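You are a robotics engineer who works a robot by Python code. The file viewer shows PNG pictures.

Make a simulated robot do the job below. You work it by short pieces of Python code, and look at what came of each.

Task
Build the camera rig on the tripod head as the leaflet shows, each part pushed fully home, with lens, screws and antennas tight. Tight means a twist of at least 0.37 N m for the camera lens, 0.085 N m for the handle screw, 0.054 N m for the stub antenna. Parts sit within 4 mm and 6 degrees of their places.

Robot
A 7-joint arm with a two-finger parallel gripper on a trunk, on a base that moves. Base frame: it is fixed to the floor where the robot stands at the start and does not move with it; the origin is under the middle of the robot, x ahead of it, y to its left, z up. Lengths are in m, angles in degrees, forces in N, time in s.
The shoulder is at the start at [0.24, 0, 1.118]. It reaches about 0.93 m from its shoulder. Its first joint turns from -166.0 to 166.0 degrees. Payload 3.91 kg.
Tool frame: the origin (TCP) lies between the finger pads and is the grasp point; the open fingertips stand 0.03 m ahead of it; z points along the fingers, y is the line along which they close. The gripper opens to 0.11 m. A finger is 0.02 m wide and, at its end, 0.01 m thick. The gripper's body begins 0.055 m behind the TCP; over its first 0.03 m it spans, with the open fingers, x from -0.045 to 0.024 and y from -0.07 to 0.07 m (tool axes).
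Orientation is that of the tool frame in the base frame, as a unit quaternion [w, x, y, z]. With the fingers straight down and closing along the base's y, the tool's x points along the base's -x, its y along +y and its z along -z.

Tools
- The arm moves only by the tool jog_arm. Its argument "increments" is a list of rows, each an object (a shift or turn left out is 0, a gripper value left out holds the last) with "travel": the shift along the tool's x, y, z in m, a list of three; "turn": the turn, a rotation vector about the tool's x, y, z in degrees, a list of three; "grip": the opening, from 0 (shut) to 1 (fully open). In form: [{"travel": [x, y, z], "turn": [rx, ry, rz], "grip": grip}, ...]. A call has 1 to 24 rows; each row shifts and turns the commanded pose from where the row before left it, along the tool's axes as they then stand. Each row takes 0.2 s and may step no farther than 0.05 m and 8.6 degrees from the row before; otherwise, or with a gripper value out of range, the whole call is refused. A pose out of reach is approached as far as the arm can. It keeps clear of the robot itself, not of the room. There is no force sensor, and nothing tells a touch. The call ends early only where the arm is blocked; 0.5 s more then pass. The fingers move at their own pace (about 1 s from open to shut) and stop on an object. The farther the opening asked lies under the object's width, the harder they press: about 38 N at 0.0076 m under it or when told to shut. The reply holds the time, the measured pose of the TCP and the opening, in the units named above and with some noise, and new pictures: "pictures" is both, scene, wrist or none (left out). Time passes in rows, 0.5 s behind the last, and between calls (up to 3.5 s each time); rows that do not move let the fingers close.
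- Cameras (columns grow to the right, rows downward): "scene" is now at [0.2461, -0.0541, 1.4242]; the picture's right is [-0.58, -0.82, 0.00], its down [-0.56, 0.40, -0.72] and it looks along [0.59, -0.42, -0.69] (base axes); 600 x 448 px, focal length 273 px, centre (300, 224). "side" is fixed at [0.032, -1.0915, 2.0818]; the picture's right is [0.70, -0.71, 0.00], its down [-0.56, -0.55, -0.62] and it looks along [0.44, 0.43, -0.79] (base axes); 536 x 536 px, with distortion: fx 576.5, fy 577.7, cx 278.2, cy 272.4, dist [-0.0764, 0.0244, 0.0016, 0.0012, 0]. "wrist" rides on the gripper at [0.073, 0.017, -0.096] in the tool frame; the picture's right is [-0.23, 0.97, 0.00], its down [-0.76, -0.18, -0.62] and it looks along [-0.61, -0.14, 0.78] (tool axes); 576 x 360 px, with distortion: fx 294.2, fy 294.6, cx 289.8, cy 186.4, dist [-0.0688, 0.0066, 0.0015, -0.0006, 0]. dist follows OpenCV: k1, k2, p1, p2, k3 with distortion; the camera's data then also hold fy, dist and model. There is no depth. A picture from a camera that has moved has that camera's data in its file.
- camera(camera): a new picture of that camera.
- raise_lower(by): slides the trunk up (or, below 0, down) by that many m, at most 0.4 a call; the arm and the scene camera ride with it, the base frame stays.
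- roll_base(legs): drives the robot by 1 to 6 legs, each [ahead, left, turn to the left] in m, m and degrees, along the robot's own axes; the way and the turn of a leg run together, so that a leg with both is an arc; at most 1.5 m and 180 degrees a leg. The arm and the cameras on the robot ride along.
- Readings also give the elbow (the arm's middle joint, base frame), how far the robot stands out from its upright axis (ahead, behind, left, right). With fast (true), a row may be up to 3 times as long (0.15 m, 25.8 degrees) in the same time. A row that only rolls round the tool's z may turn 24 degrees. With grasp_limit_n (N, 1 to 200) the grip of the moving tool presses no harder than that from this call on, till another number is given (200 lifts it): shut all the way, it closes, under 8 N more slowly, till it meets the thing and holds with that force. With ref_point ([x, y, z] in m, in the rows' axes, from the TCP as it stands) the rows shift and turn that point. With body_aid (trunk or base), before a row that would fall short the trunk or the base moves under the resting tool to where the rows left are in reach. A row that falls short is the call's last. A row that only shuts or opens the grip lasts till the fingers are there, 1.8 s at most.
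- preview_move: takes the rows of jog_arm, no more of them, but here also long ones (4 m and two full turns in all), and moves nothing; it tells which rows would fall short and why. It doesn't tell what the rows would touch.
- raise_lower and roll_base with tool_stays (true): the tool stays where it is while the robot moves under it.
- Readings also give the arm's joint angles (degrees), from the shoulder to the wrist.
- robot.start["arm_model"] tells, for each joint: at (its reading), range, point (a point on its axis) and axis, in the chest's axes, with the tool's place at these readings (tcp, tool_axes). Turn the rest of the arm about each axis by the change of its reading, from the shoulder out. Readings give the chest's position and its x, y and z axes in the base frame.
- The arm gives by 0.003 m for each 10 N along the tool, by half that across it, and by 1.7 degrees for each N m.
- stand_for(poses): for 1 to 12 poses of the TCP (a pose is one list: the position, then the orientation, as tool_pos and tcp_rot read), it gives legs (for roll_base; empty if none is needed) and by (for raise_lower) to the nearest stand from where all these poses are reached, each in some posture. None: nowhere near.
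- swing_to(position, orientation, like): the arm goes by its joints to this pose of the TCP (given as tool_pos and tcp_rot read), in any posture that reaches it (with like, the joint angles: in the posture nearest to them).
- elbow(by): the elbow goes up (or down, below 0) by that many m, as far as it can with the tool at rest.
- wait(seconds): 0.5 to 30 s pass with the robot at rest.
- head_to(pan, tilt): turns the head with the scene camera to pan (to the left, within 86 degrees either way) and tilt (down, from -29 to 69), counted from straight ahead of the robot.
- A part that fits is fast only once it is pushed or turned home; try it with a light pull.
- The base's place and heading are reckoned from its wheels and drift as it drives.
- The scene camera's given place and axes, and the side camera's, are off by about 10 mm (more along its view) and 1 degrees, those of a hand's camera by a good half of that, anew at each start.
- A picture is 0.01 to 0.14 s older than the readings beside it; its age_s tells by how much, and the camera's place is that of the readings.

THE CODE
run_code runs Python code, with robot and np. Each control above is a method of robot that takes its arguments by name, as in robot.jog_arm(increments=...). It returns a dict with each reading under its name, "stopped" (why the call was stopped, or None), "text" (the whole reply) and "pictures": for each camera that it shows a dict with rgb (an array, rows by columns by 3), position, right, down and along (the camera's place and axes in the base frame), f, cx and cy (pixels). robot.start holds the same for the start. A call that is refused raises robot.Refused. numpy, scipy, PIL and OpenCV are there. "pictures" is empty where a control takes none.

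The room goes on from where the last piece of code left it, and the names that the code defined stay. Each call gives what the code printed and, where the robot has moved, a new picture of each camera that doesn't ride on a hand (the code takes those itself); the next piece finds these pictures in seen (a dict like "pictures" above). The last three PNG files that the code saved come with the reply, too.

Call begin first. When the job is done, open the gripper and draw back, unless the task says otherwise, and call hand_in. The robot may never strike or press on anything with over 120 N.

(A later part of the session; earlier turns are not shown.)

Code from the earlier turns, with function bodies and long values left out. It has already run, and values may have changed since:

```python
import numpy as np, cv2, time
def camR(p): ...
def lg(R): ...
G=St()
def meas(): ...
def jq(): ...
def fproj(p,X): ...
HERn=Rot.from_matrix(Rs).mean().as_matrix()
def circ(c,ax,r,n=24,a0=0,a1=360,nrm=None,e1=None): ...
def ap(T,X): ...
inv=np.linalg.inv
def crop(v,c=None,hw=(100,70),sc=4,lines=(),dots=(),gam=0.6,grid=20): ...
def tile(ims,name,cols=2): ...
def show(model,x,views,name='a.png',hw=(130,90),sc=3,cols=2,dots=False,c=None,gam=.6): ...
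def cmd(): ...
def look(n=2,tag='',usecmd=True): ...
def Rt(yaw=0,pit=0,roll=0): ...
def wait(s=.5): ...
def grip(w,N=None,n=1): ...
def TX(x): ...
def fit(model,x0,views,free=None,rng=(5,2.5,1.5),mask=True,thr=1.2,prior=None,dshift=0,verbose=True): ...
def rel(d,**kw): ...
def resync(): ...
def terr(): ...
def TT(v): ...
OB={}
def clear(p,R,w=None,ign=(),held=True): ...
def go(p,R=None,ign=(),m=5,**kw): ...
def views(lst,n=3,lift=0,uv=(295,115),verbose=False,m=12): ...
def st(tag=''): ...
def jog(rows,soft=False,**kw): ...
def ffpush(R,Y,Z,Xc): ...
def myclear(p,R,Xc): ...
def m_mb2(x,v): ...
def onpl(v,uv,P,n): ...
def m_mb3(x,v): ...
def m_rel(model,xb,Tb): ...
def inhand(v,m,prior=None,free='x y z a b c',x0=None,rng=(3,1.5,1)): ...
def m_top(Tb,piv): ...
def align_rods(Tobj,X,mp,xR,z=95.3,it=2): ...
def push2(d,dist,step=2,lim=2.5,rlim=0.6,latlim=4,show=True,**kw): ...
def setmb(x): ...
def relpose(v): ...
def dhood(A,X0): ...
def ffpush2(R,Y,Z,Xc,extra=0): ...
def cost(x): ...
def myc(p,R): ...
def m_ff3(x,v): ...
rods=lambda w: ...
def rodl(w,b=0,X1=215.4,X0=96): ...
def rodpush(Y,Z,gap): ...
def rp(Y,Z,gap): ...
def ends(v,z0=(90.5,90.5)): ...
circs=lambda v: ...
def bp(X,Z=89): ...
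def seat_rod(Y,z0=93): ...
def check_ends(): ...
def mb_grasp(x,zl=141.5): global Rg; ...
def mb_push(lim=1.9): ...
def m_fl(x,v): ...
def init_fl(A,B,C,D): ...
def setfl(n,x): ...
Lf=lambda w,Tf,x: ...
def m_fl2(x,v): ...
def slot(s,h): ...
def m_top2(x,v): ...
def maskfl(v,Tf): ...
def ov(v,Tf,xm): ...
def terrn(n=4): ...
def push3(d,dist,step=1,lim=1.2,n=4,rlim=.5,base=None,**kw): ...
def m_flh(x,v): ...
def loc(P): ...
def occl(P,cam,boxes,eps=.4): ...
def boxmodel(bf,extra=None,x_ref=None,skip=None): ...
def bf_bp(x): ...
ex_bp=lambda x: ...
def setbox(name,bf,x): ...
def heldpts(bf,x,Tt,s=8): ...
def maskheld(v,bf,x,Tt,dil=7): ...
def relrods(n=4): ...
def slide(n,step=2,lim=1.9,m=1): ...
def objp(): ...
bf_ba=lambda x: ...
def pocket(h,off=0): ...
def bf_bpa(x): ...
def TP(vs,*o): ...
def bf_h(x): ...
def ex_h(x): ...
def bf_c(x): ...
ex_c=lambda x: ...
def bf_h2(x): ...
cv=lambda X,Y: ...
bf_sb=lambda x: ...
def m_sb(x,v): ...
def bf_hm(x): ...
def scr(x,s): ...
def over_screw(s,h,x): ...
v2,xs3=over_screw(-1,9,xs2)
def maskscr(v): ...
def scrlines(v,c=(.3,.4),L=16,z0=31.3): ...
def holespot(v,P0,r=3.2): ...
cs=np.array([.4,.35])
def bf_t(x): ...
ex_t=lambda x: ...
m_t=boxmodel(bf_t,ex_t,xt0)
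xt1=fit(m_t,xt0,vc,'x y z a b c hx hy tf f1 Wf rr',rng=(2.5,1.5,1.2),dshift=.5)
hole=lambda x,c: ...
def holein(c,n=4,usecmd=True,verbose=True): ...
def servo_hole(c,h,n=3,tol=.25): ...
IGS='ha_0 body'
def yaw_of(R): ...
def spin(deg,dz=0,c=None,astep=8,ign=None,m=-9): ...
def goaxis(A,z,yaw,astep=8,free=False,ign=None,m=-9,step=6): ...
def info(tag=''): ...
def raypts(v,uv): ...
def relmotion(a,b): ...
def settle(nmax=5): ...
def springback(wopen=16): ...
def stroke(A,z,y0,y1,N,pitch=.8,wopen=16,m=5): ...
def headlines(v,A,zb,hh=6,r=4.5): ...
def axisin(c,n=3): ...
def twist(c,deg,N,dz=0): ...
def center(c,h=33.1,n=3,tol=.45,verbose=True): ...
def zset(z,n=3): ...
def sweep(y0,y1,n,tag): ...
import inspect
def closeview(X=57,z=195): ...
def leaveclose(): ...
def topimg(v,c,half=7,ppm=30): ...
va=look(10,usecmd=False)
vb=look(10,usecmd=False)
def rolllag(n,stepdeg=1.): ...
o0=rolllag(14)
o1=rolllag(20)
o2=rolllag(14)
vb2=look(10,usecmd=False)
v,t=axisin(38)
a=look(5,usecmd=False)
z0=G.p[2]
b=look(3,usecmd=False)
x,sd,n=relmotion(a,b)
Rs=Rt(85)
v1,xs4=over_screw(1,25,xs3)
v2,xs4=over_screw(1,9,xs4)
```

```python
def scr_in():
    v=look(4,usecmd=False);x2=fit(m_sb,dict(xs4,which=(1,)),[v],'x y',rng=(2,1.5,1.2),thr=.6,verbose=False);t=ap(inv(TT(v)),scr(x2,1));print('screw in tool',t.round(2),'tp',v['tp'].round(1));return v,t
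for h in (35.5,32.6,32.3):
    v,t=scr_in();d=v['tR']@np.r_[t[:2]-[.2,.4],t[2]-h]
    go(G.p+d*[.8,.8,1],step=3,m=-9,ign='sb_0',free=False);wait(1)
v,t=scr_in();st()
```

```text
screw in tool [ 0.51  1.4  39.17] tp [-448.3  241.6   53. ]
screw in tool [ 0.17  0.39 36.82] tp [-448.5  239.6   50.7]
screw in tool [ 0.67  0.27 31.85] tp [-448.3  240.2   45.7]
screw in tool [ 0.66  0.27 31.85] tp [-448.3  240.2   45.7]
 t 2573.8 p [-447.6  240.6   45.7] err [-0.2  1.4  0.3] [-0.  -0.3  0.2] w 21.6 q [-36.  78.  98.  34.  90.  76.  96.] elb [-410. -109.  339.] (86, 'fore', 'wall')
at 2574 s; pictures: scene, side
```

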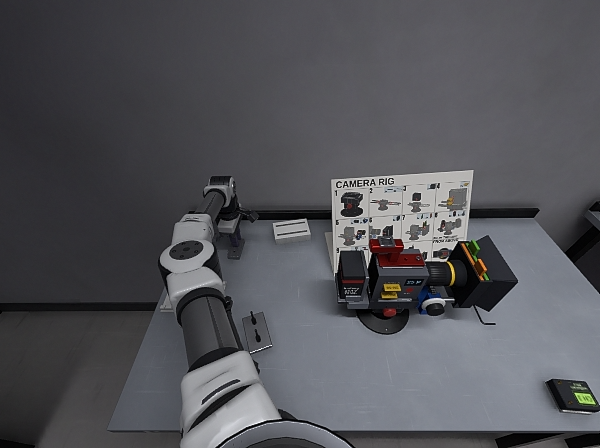

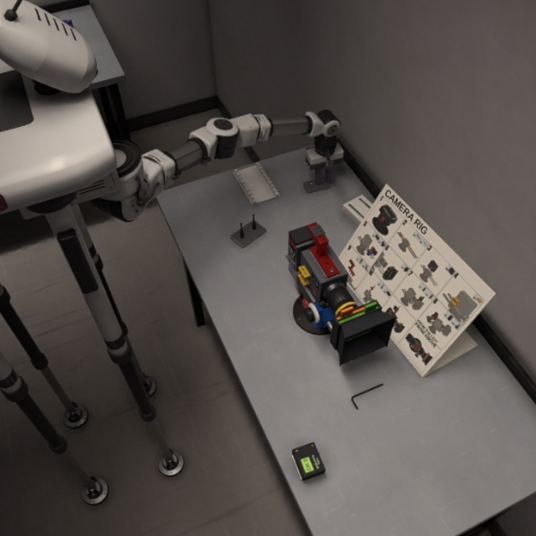

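```python
grip(0,N=8,n=8);st('soft');grip(0,N=30,n=3);st('firm');v,t=scr_in()
ok=push2([0,0,1],18,step=3,lim=2.5,ign='sb_0',m=-9)
if ok: rel([0,0,40],step=10,ign='sb_0',m=-9)
wait();vh=look(6,usecmd=False)
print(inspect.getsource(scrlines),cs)
tile([crop(v,(286,140),(45,35),9),crop(vh,(286,140),(45,35),9)],'a.png')
```

```text
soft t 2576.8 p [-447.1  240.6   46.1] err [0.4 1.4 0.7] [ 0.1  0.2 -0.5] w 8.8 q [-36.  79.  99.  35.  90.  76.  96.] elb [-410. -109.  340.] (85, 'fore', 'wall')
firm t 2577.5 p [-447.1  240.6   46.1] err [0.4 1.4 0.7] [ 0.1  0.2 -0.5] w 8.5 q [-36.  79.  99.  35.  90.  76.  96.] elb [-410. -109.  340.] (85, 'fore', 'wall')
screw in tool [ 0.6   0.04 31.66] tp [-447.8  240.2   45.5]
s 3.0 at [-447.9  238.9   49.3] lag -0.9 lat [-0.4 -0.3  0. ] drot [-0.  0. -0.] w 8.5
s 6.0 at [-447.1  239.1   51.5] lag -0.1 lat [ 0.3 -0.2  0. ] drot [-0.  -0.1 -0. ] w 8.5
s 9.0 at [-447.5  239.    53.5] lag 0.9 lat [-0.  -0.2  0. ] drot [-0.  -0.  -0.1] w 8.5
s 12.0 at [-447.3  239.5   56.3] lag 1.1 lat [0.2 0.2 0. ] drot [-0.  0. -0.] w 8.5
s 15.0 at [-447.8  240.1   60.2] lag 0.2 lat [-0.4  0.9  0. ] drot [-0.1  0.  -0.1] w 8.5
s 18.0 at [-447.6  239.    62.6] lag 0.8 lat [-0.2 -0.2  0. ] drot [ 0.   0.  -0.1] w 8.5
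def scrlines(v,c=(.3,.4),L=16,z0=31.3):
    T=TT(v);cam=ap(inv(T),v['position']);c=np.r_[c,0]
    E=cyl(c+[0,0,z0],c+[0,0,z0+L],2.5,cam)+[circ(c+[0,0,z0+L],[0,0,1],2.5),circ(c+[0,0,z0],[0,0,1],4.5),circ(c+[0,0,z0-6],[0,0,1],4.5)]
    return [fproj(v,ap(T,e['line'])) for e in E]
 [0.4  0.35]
at 2582 s; pictures: scene, side, a.png
```

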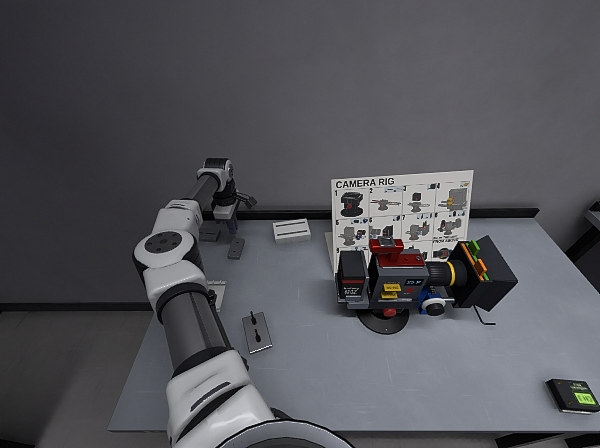

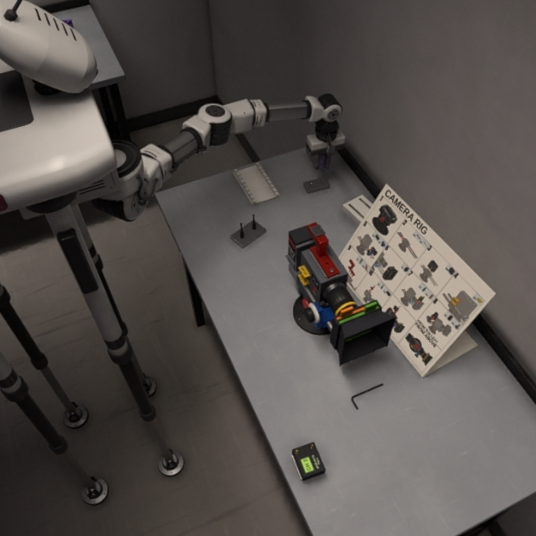

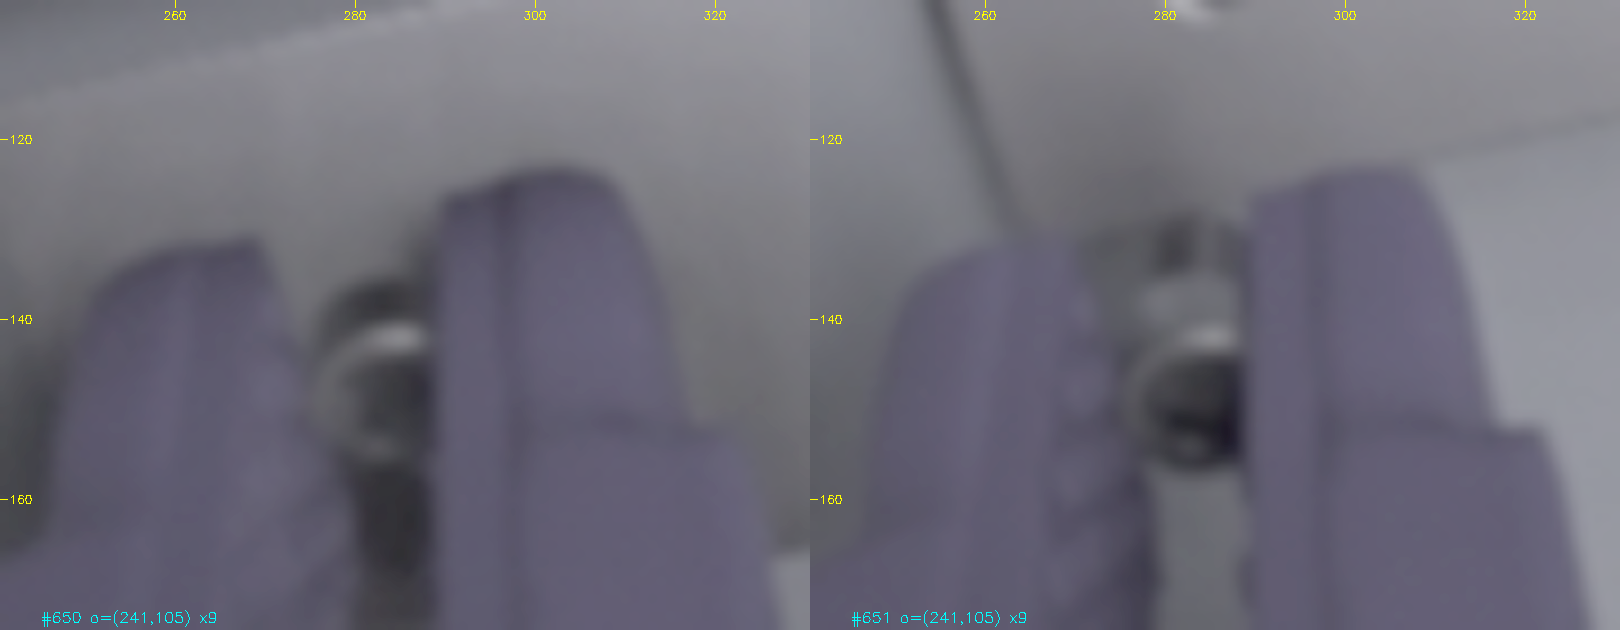

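```python
cs=np.array([.55,.3])
go([-448,239,220],Rt(85));go([-250,50,340],Rt(85));go([20,0,380],Rt(90));G.yaw=90
go([16,0,300],Rt(90),step=15);wait(1);resync()
for y in (50,55,60,65,70,90,110,115,120,125,130):
    print(y,[clear(np.array([12,0,256.6]),Rt(y),w=w,ign=('ha_0','body'))[0] for w in (8.6,13)])
for k in ('ha_0','ha_1','ha_2','ha_3'): print(k,ap(inv(OB[k][0]),OB[k][1]).round(1),ap(inv(OB[k][0]),OB[k][2]).round(1))
v,t=axisin(12);print(t.round(2));show(m_t,fit(m_t,xt1,[v],'x y z',rng=(2,1.5,1.2)),[v],hw=(150,110),sc=4)
```

```text
50 [(np.float64(-2.0), 'fing', 'ha_2'), (np.float64(-2.3), 'fing', 'ha_2')]
55 [(np.float64(-0.1), 'fing', 'ha_2'), (np.float64(-1.3), 'fing', 'ha_2')]
60 [(np.float64(0.8), 'fing', 'ha_2'), (np.float64(0.6), 'fing', 'ha_2')]
65 [(np.float64(2.0), 'fing', 'ha_2'), (np.float64(2.6), 'fing', 'ha_2')]
70 [(np.float64(3.8), 'fing', 'ha_2'), (np.float64(3.8), 'fing', 'ha_2')]
90 [(np.float64(9.4), 'fing', 'ha_2'), (np.float64(9.4), 'fing', 'ha_2')]
110 [(np.float64(3.7), 'fing', 'ha_2'), (np.float64(3.9), 'fing', 'ha_2')]
115 [(np.float64(2.0), 'fing', 'ha_2'), (np.float64(2.5), 'fing', 'ha_2')]
120 [(np.float64(0.9), 'fing', 'ha_2'), (np.float64(0.4), 'fing', 'ha_2')]
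125 [(np.float64(-0.1), 'fing', 'ha_2'), (np.float64(-1.3), 'fing', 'ha_2')]
130 [(np.float64(-2.2), 'fing', 'ha_2'), (np.float64(-2.2), 'fing', 'ha_2')]
ha_0 [-49.3 -15.8 216.9] [ 49.8  16.1 224.2]
ha_1 [-29.1  -8.6 224.2] [-10.3   8.7 263.7]
ha_2 [-76.2 -13.1 263.7] [ -9.5  13.1 281.4]
ha_3 [-60.4 -12.8 281.4] [-28.6  12.8 288. ]
[-2.84 -1.93 74.48]
fit n [140] med 0.31 x=-0.29(0.11) y=-0.13(0.07) z=215.20(0.44)
at 2591 s; pictures: scene, side, a.png
```

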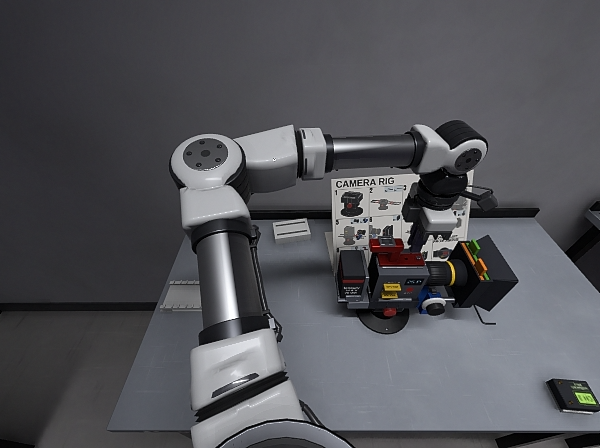

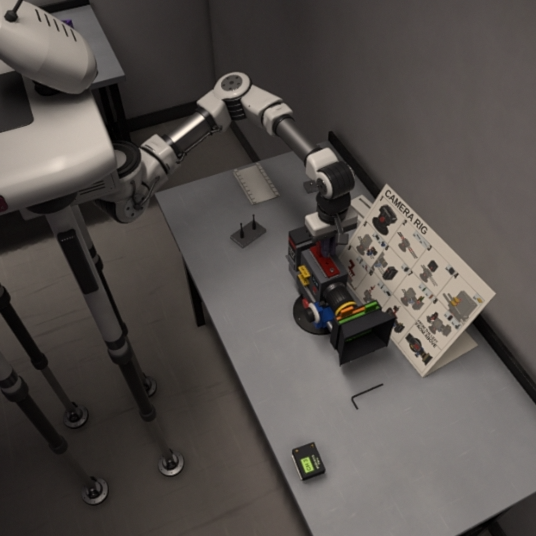

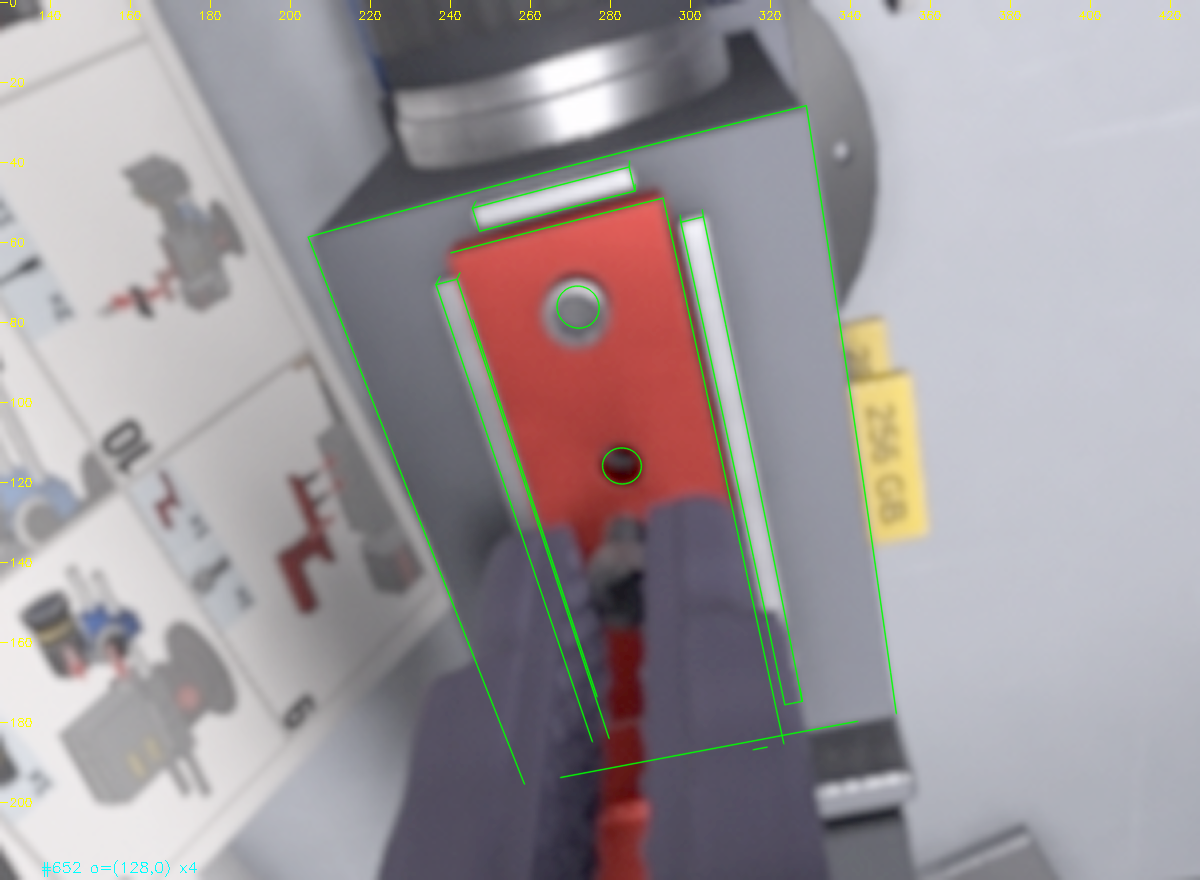

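```python
IGS='ha_0 body'
def servo_axis(c,h,n=4,tol=.3,c_t=None):
    c_t=cs if c_t is None else c_t
    for k in range(n):
        v,t=axisin(c);d=v['tR']@np.r_[t[:2]-c_t,t[2]-h];print('axis in tool',t.round(2),'tp',v['tp'].round(1))
        if np.linalg.norm(d[:2])<tol and abs(d[2])<1.2 or k==n-1: break
        go(G.p+d*[.85,.85,1],step=4,m=2,ign=IGS,free=False);wait(1)
    return v,t
servo_axis(12,54,2);v,t=servo_axis(12,48,6)
tile([crop(v,(286,135),(45,35),9),crop(v,(286,135),(45,35),9,scrlines(v,cs,14,31.5))],'a.png')
```

```text
axis in tool [-2.82 -1.91 74.4 ] tp [ 14.5  -2.1 298.1]
axis in tool [-0.04 -0.07 54.91] tp [ 11.6   0.6 278.7]
axis in tool [-0.03 -0.08 54.89] tp [ 11.6   0.6 278.7]
axis in tool [ 1.    0.42 47.72] tp [ 11.1   1.3 271.2]
axis in tool [ 0.39  0.4  48.39] tp [ 11.7   1.3 271.9]
at 2597 s; pictures: scene, side, a.png
```

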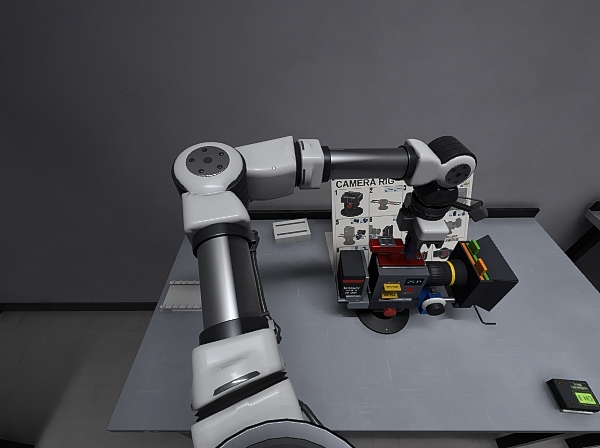

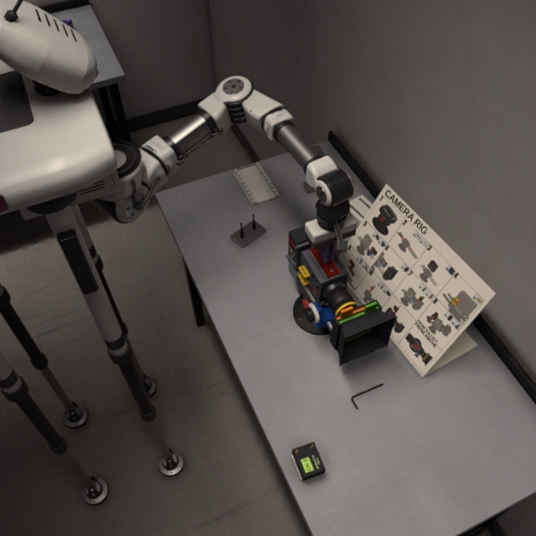

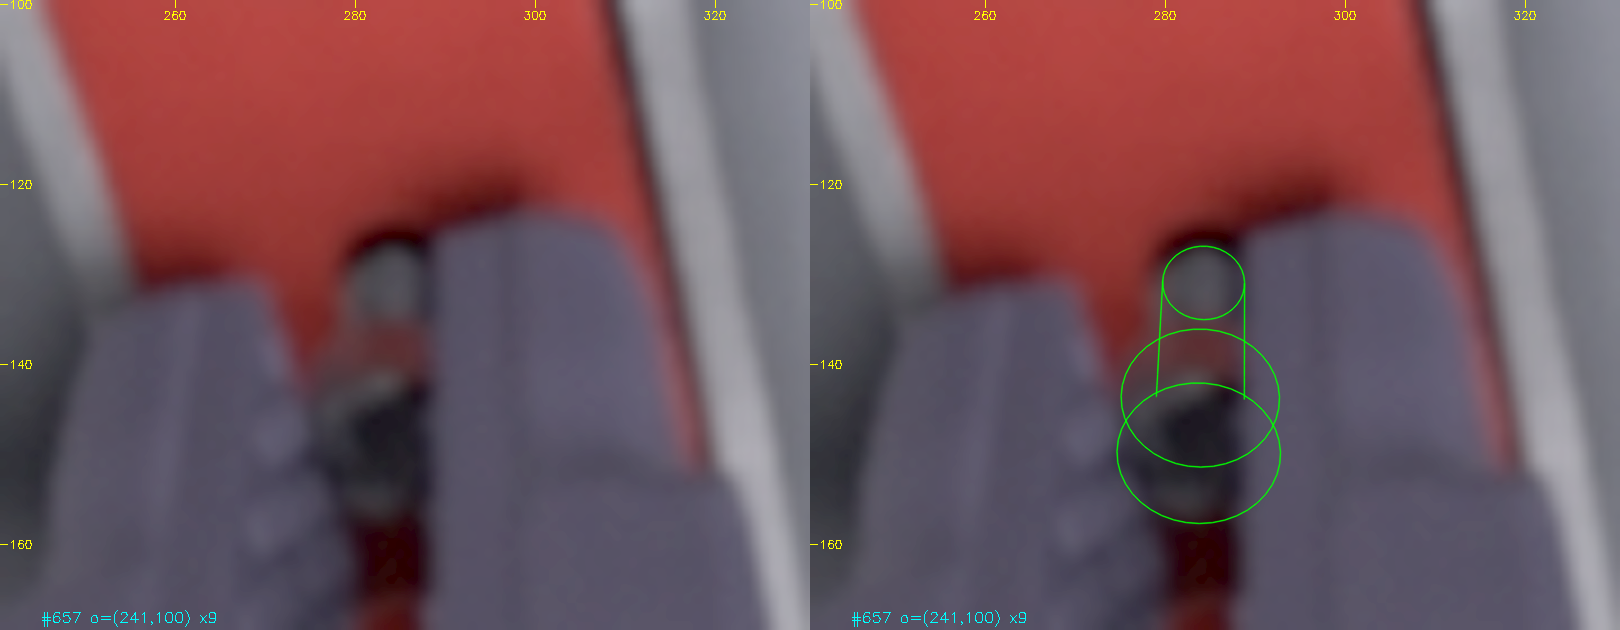

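```python
ok=push2([0,0,-1],14,step=1.5,lim=1.6,ign=IGS,m=2);print(ok)
v,t=axisin(12);print(t.round(2))
```

```text
s 1.5 at [ 11.7   1.6 270.7] lag 1.1 lat [0.2 1.5 0. ] drot [0. 0. 0.] w 8.5
s 3.0 at [ 10.7   1.  268.6] lag 0.6 lat [-0.8  0.9  0. ] drot [-0.  0.  0.] w 8.5
s 4.5 at [ 11.2   0.8 266.5] lag -0.0 lat [-0.3  0.7  0. ] drot [ 0.  -0.   0.1] w 8.5
s 6.0 at [ 11.8   1.3 265.6] lag 0.6 lat [0.2 1.2 0. ] drot [0. 0. 0.] w 8.5
s 7.5 at [ 11.7   0.6 264.3] lag 0.7 lat [0.1 0.5 0. ] drot [-0.  0.  0.] w 8.5
s 9.0 at [ 12.    0.5 262.3] lag 0.3 lat [0.5 0.5 0. ] drot [-0.1  0.   0. ] w 8.5
s 10.5 at [ 11.3   0.8 260.7] lag 0.2 lat [-0.2  0.7  0. ] drot [-0.1  0.1 -0. ] w 8.5
s 12.0 at [ 11.4   0.7 260.7] lag 1.7 lat [-0.2  0.6  0. ] drot [-0.1  0.1 -0. ] w 8.5
False
[ 0.59  0.41 37.13]
at 2601 s; pictures: scene, side
```

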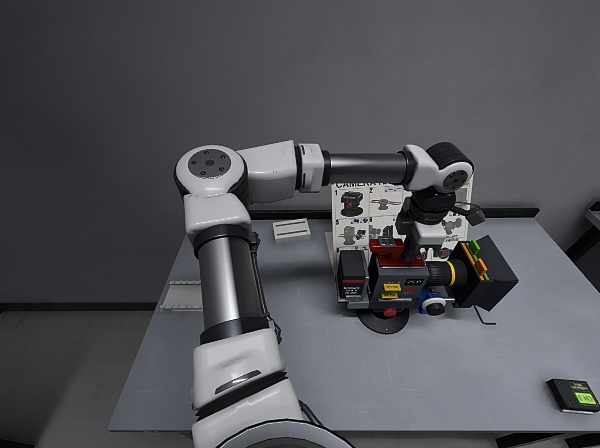

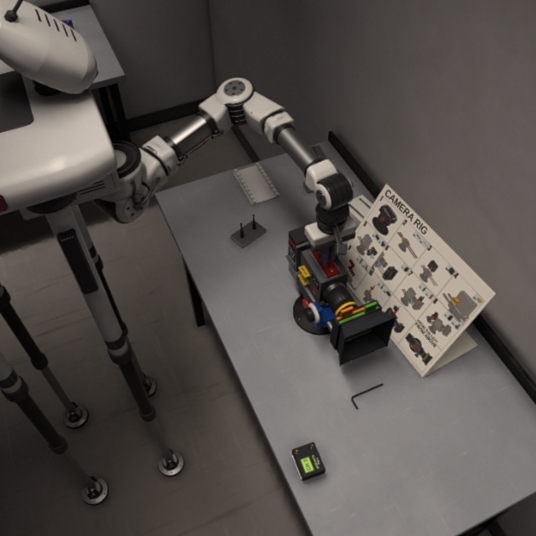

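```python
def roll(deg,n=None):
    n=n or int(np.ceil(abs(deg)/16));return [{'turn':[0,0,deg/n]}]*n
def sync(dyaw=0): G.p,G.R=cmd();G.yaw+=dyaw
SW=46
jog(roll(-SW/2,4));sync(SW/2);info('ccw')
jog(roll(SW,8));sync(-SW);info('cw');v,t=axisin(12,2);print(t.round(2))
def strokes(n,N=20,press=0,wo=13):
    for i in range(n):
        dn=[{'travel':[0,0,press/1000]}] if press else [];up=[{'travel':[0,0,-press/1000]}] if press else []
        jog([{'grip':wo/110}]+up+[{}]+roll(-SW)+[{},{},{'grip':0},{},{}]+dn+roll(SW,4)+[{}],grasp_limit_n=N);sync()
        e,r=terr();print('  at',(G.p+e).round(1),'e',e.round(1),'r',r.round(2),'w %.1f'%(G.last['gripper_width']*1e3),'t',G.last['t'])
strokes(6,press=1.3);v,t=axisin(12,2);print(t.round(2))
tile([crop(v,(286,140),(90,70),5)],'a.png')
```

```text
ccw yaw 113 at [ 12.2   0.3 259.7] e [0.6 0.3 0.6] r [-0.24  0.26  0.15] w 8.7 q7 -15.5
cw yaw 67 at [ 13.2   0.6 259.7] e [1.7 0.5 0.7] r [0.22 0.19 0.22] w 8.7 q7 29.6
[-0.35  0.37 37.23]
  at [ 12.    0.2 260. ] e [0.4 0.1 0.9] r [ 0.09  0.51 -0.01] w 8.4 t 2608.7
  at [ 12.5   0.3 260.3] e [0.9 0.2 1.2] r [-0.15 -0.06  0.11] w 8.3 t 2613.2
  at [ 11.8   0.4 259.7] e [0.3 0.3 0.7] r [-0.14  0.35  0.13] w 8.6 t 2617.6
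  at [ 12.2   0.2 260.1] e [0.6 0.1 1. ] r [ 0.14  0.25 -0.02] w 8.6 t 2622.1
  at [ 12.1   0.3 259.9] e [0.5 0.2 0.8] r [0.08 0.17 0.16] w 8.7 t 2626.4
  at [ 13.4   0.  260.9] e [ 1.8 -0.1  1.8] r [ 0.02  0.03 -0.17] w 8.7 t 2631.1
[-0.7   0.42 37.18]
at 2631 s; pictures: scene, side, a.png
```

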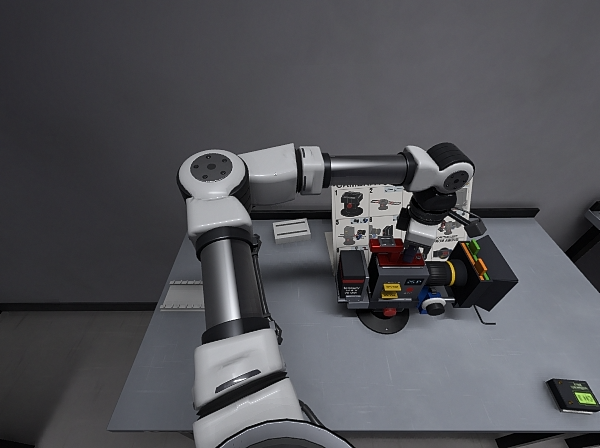

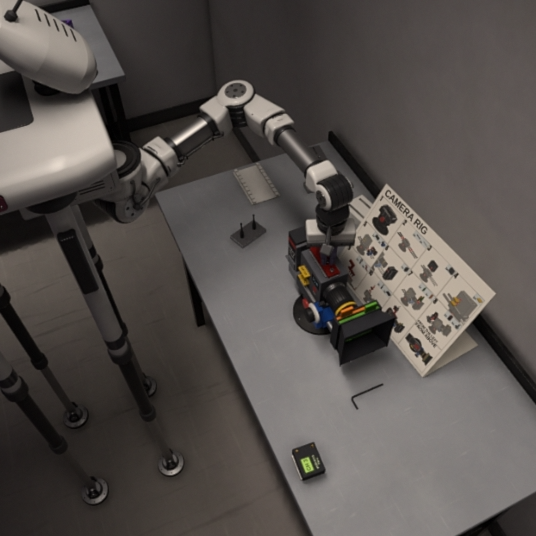

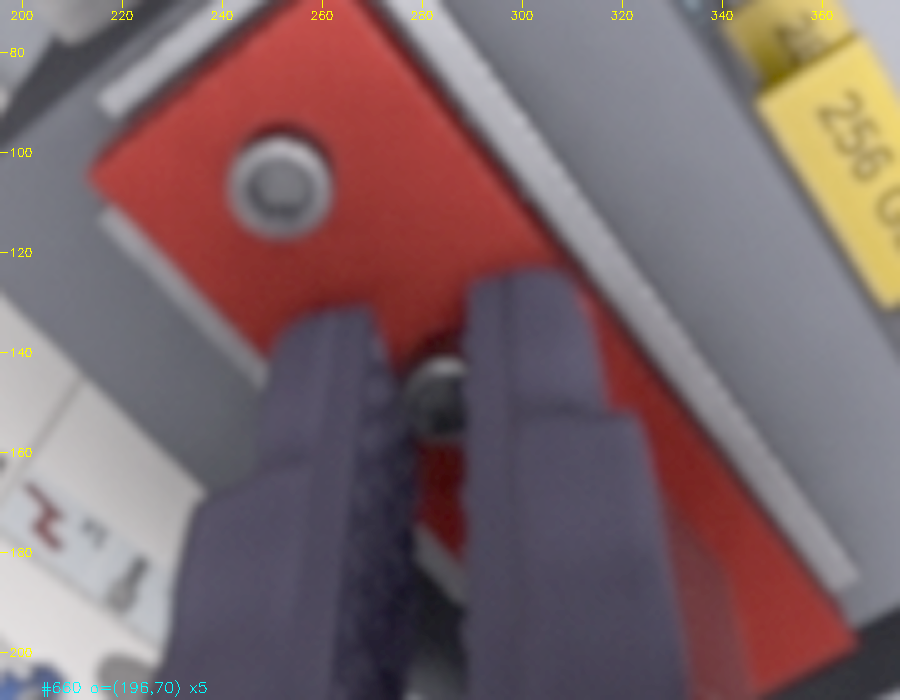

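```python
a=look(4,usecmd=False);z0=G.p[2]
for dz in (2,3.5):
    go([G.p[0],G.p[1],z0+dz],step=3,free=False,ign=IGS,m=0);b=look(3,usecmd=False);x,sd,n=relmotion(a,b);info('dz %.1f moved %s'%(dz,x[:3].round(2)))
go([G.p[0],G.p[1],z0+.5],step=3,free=False,ign=IGS,m=0);b=look(3,usecmd=False);x,sd,n=relmotion(a,b);info('back moved %s'%(x[:3].round(2)))
```

```text
dz 2.0 moved [ 0.01  0.01 -0.05] yaw 67 at [ 13.4   0.  260.9] e [ 1.8 -0.1 -0.2] r [-0.07  0.06 -0.16] w 8.7 q7 30.0
dz 3.5 moved [-0.03  0.02 -0.03] yaw 67 at [ 13.3   0.6 261.5] e [ 1.7  0.5 -1.1] r [-0.22  0.18 -0.1 ] w 8.7 q7 30.0
back moved [ 0.   -0.07 -0.08] yaw 67 at [ 13.2   0.5 261.5] e [1.7 0.4 1.9] r [-0.13  0.14 -0.1 ] w 8.7 q7 30.0
at 2632 s; pictures: scene, side
```

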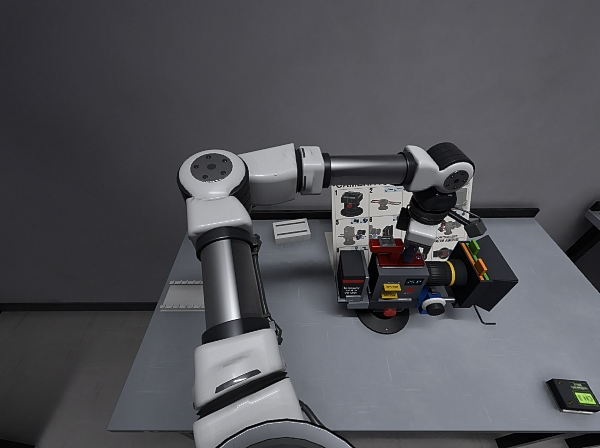

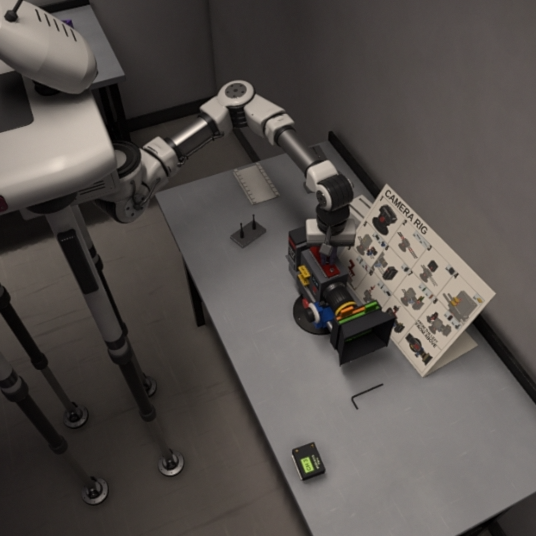

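```python
def strokes(n,N=20,wo=13,show=False):
    out=[]
    for i in range(n):
        jog([{'grip':wo/110},{}]+roll(-SW)+[{},{},{'grip':0},{},{}]+roll(SW,4)+[{}],grasp_limit_n=N);sync()
        e,r=terr();out.append(np.r_[G.p+e,r[2],G.last['gripper_width']*1e3])
    out=np.array(out);print('  mean at',out[:,:3].mean(0).round(1),'rz',out[:,3].round(1),'w',out[:,4].round(1),'t',G.last['t']);return out
def rec(h):
    grip(13,n=2);wait(.5);resync();return center(12,h,n=3,tol=.6)
NS=7
for h in (36,35,34.2):
    rec(h);strokes(10);NS+=10
grip(13,n=2);v=look(8,usecmd=False)
tile([crop(v,(272,130),(50,40),10)],'a.png')
```

```text
axis in tool [-1.13  1.61 37.04] reading [ 13.5   1.  260.9]
   axis in tool [ 0.3  -0.09 36.04] reading [ 11.8   0.9 259.4]
  mean at [ 11.5   1.  259.9] rz [ 0.2  0.2 -0.   0.2 -0.   0.2 -0.1 -0.   0.2  0. ] w [8.8 8.7 8.8 8.5 8.8 9.  8.8 8.2 8.3 8.6] t 2675.4
   axis in tool [ 2.54  0.02 34.45] reading [ 10.5   0.8 260.1]
   axis in tool [ 0.1  -0.08 34.79] reading [ 12.5   0.7 259.7]
  mean at [ 12.6   0.2 260. ] rz [-0.1  0.2  0.  -0.  -0.2  0.  -0.1  0.   0.  -0.2] w [8.8 7.9 9.1 8.7 7.7 7.7 8.2 8.7 8.  7.8] t 2719.1
   axis in tool [ 0.31  0.07 35.37] reading [ 12.1   0.3 260.3]
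   axis in tool [-0.77  0.34 35.53] reading [ 13.7   0.7 258.9]
   axis in tool [-0.79  0.27 34.53] reading [ 13.1   0.6 258.5]
  mean at [ 12.8   0.4 258.1] rz [ 0.1  0.1  0.1  0.   0.   0.1  0.  -0.   0.   0.1] w [8.8 8.8 8.7 8.3 9.  9.  9.  7.6 9.  8.7] t 2762.8
at 2764 s; pictures: scene, side, a.png
```

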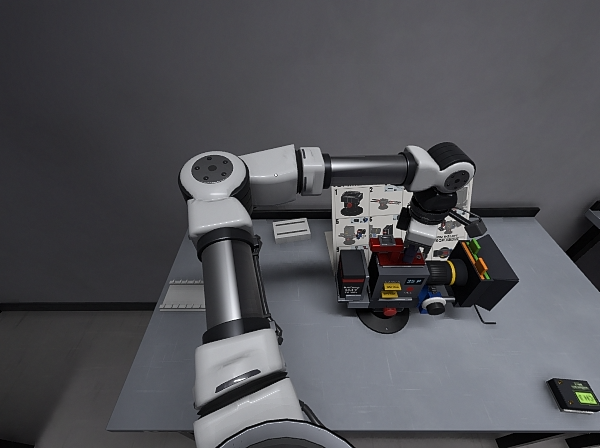

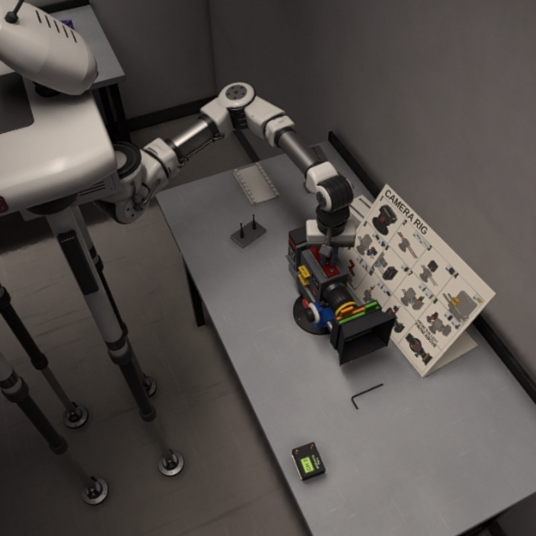

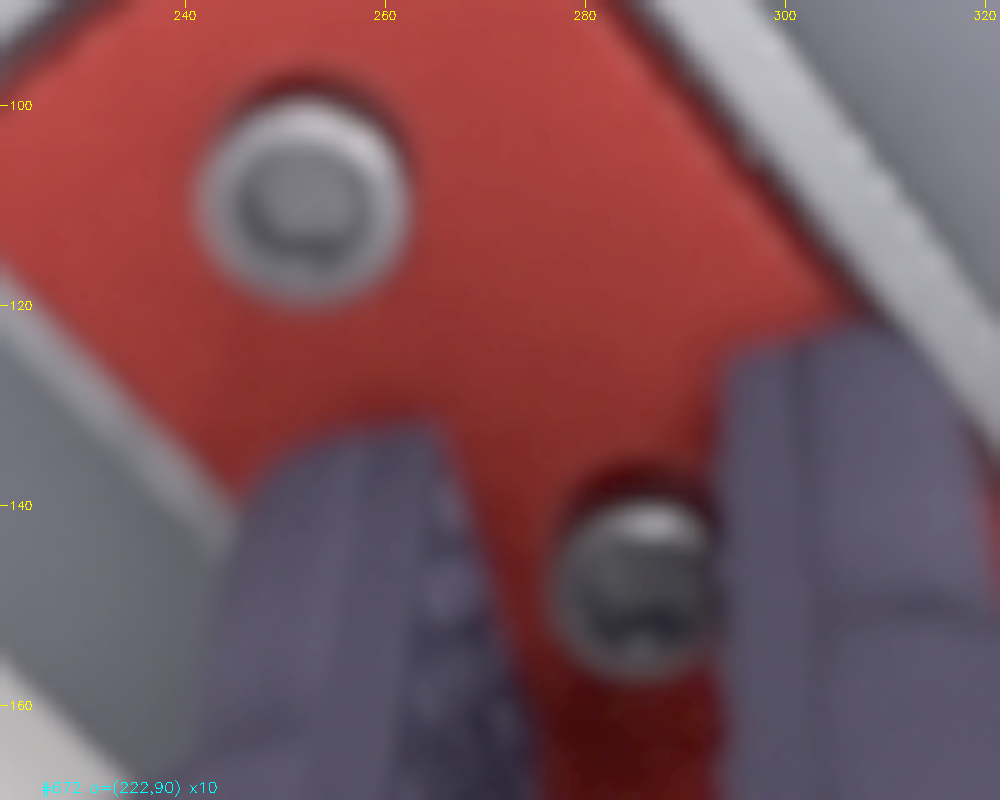

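```python
def m_heads(x,v):
    T=TX(x['_t'])
    def ef(cam): return [circ(np.array([38-.05+x['dx'],.15+x['dy'],x['_t']['tf']+x['h1']]),[0,0,1],x['ri']),circ(np.array([12-.05+x['dx'],.15+x['dy'],x['_t']['tf']+x['h2']]),[0,0,1],x['ri'])]
    return T,ef
def headh(v,uvs):
    maskscr(v);x=fit(m_t,xt1,[v],'x y z',rng=(2,1.5,1.2),verbose=False,prior={'z':(xt1['z'],.5)})
    for c,uv in uvs:
        hs=np.arange(0,14,.05);P=np.array([ap(TX(x),[c-.05,.15,x['tf']+h]) for h in hs]);d=np.linalg.norm(fproj(v,P)-uv,axis=1);print(c,'h %.1f miss %.1f px'%(hs[d.argmin()],d.min()))
headh(v,[(38,(222+303/10-.5,90+203/10-.5)),(12,(222+640/10-.5,90+588/10-.5))])
go(G.p+[0,0,25],step=8,m=0,ign=IGS,free=False);goaxis(G.A+[3,0],300,90,m=1);grip(30)
vs=views([(0,45,120,[25,0,228]),(10,60,120,[25,0,228])],n=6,m=10,verbose=True)
tile([crop(x,np.array([25,0,228.]),(60,40),8) for x in vs],'a.png')
```

```text
38 h 5.2 miss 0.1 px
12 h 5.5 miss 0.1 px
d=152 t 2772.7 p [ 33.7 -18.4 264.1] err [-0.   0.5  0.7] [-0.1  0.1  0.3] w 30.1 q [-17. 108.  99. 131. 123.  91.  62.] elb [-299.  -73.  517.] (134, 'fore', 'ha_3')
d=160 t 2774.3 p [ 39.3 -33.2 257.4] err [ 0.1  0.2 -0.4] [ 0.1 -0.1 -0. ] w 30.1 q [ -5. 108. 109. 130. 130. 108.  45.] elb [-225.  -66.  514.] (133, 'fore', 'ha_3')
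at 2774 s; pictures: scene, side, a.png
```

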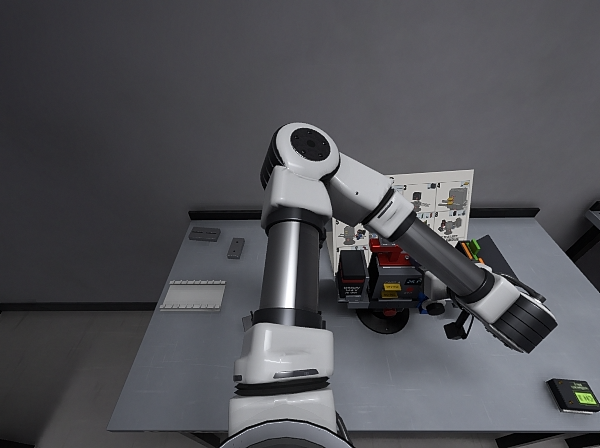

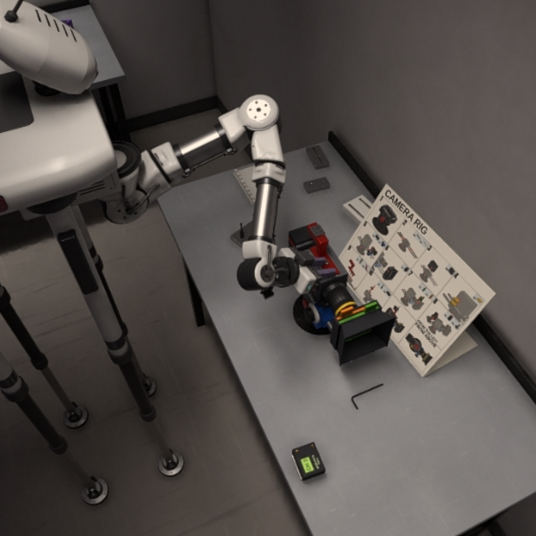

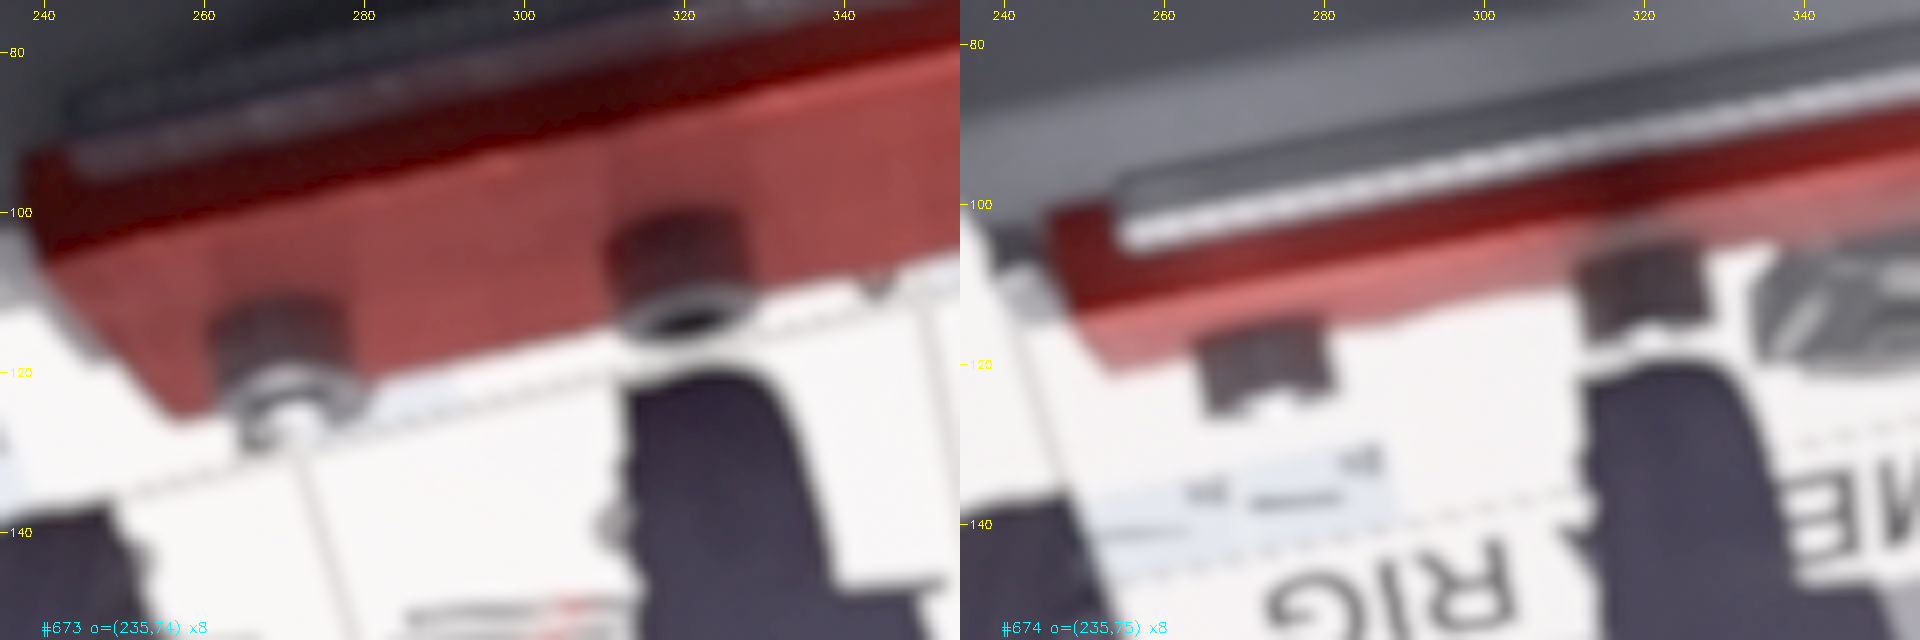

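```python
go(G.p+[0,-10,40],m=5);grip(16);go([25,-5,330],Rt(60));go([14,0,305],Rt(90));G.yaw=90
go([12.5,0.3,270],step=8,m=3,ign=IGS);wait(1);resync();center(12,45,2);go(G.p-[0,0,10],step=3,m=3,ign=IGS,free=False);center(12,33.2,3)
def sock():
    wait();v=look(10,usecmd=False);return v
def stroke90(deg,N=200):
    jog([{'grip':13/110},{}]+roll(-deg/2)+[{},{},{'grip':0},{},{}]+roll(deg,5)+[{}],grasp_limit_n=N);sync();e,r=terr();print('at',(G.p+e).round(1),'r',r.round(2),'w %.1f'%(G.last['gripper_width']*1e3))
    jog([{'grip':13/110},{}]+roll(-deg/2)+[{},{'grip':17/110},{}]);sync();return sock()
S=[sock()]
for d in (30,30,30): S.append(stroke90(d))
tile([crop(x,(285,149),(16,15),14,gam=.5,grid=0) for x in S],'a.png',4)
```

```text
axis in tool [-0.37  0.58 44.91] reading [ 12.1   0.9 268.5]
   axis in tool [-0.37  0.7  36.19] reading [ 12.9   1.5 260.1]
   axis in tool [ 0.73  0.25 33.21] reading [ 11.2   1.  256.6]
   axis in tool [-0.26  0.1  33.17] reading [ 12.9   0.3 256.8]
at [ 13.1   0.3 257.1] r [ 0.07  0.05 -0.15] w 8.4
at [ 13.2   0.2 256.9] r [-0.01  0.22  0.07] w 8.7
at [ 12.6   0.6 256.5] r [-0.22  0.11  0.12] w 8.6
at 2805 s; pictures: scene, side, a.png
```

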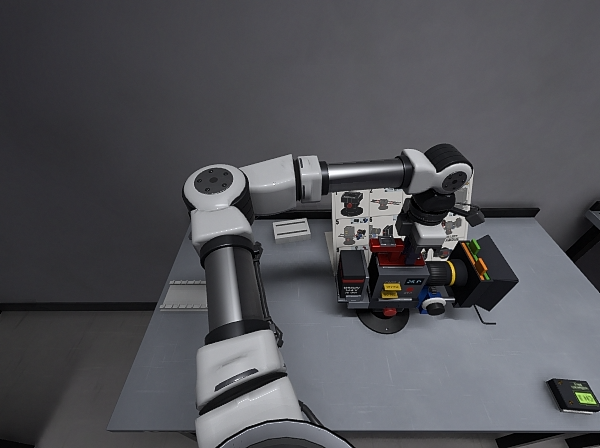

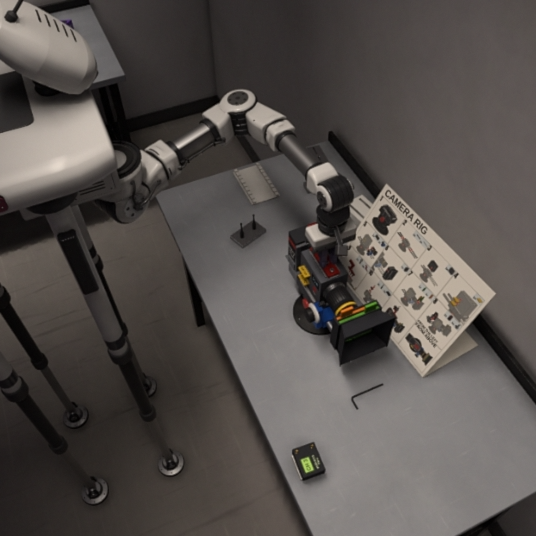

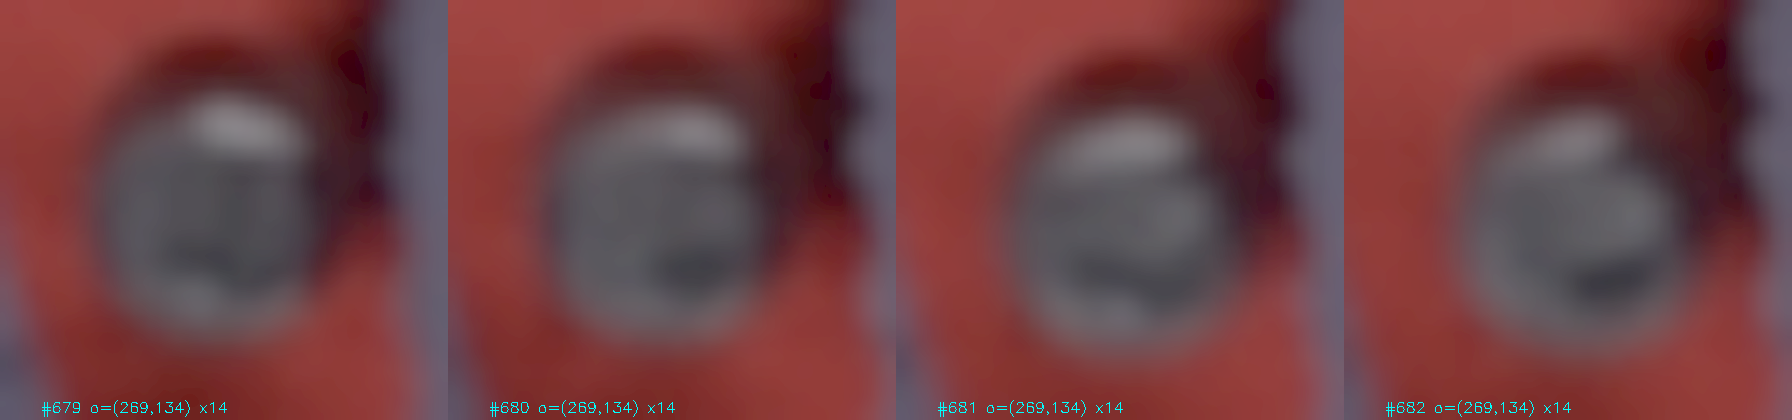

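```python
def more(n):
    jog([{'grip':13/110},{}]+roll(SW/2)+[{}]);sync(-SW/2)
    strokes(n,N=200)
    jog([{'grip':13/110},{}]+roll(-SW/2)+[{},{'grip':17/110},{}]);sync(SW/2)
    wait(.5);resync();center(12,33.2,3,tol=.6)
more(6)
S=[sock()]
for d in (30,30,30): S.append(stroke90(d))
tile([crop(x,(285,149),(16,15),14,gam=.5,grid=0) for x in S],'a.png',4)
```

```text
mean at [ 12.5   0.7 257.2] rz [-0.4  0.1  0.3  0.2 -0.1 -0.1] w [8.5 8.6 7.5 7.4 7.5 7.4] t 2830.5
   axis in tool [-0.52  0.45 33.12] reading [ 12.    1.2 257. ]
at [ 12.    1.4 257.4] r [0.07 0.04 0.12] w 7.8
at [ 12.3   1.4 257.7] r [-0.14 -0.16 -0.17] w 8.0
at [ 12.1   1.2 258. ] r [-0.02 -0.34  0.11] w 7.7
at 2853 s; pictures: scene, side, a.png
```

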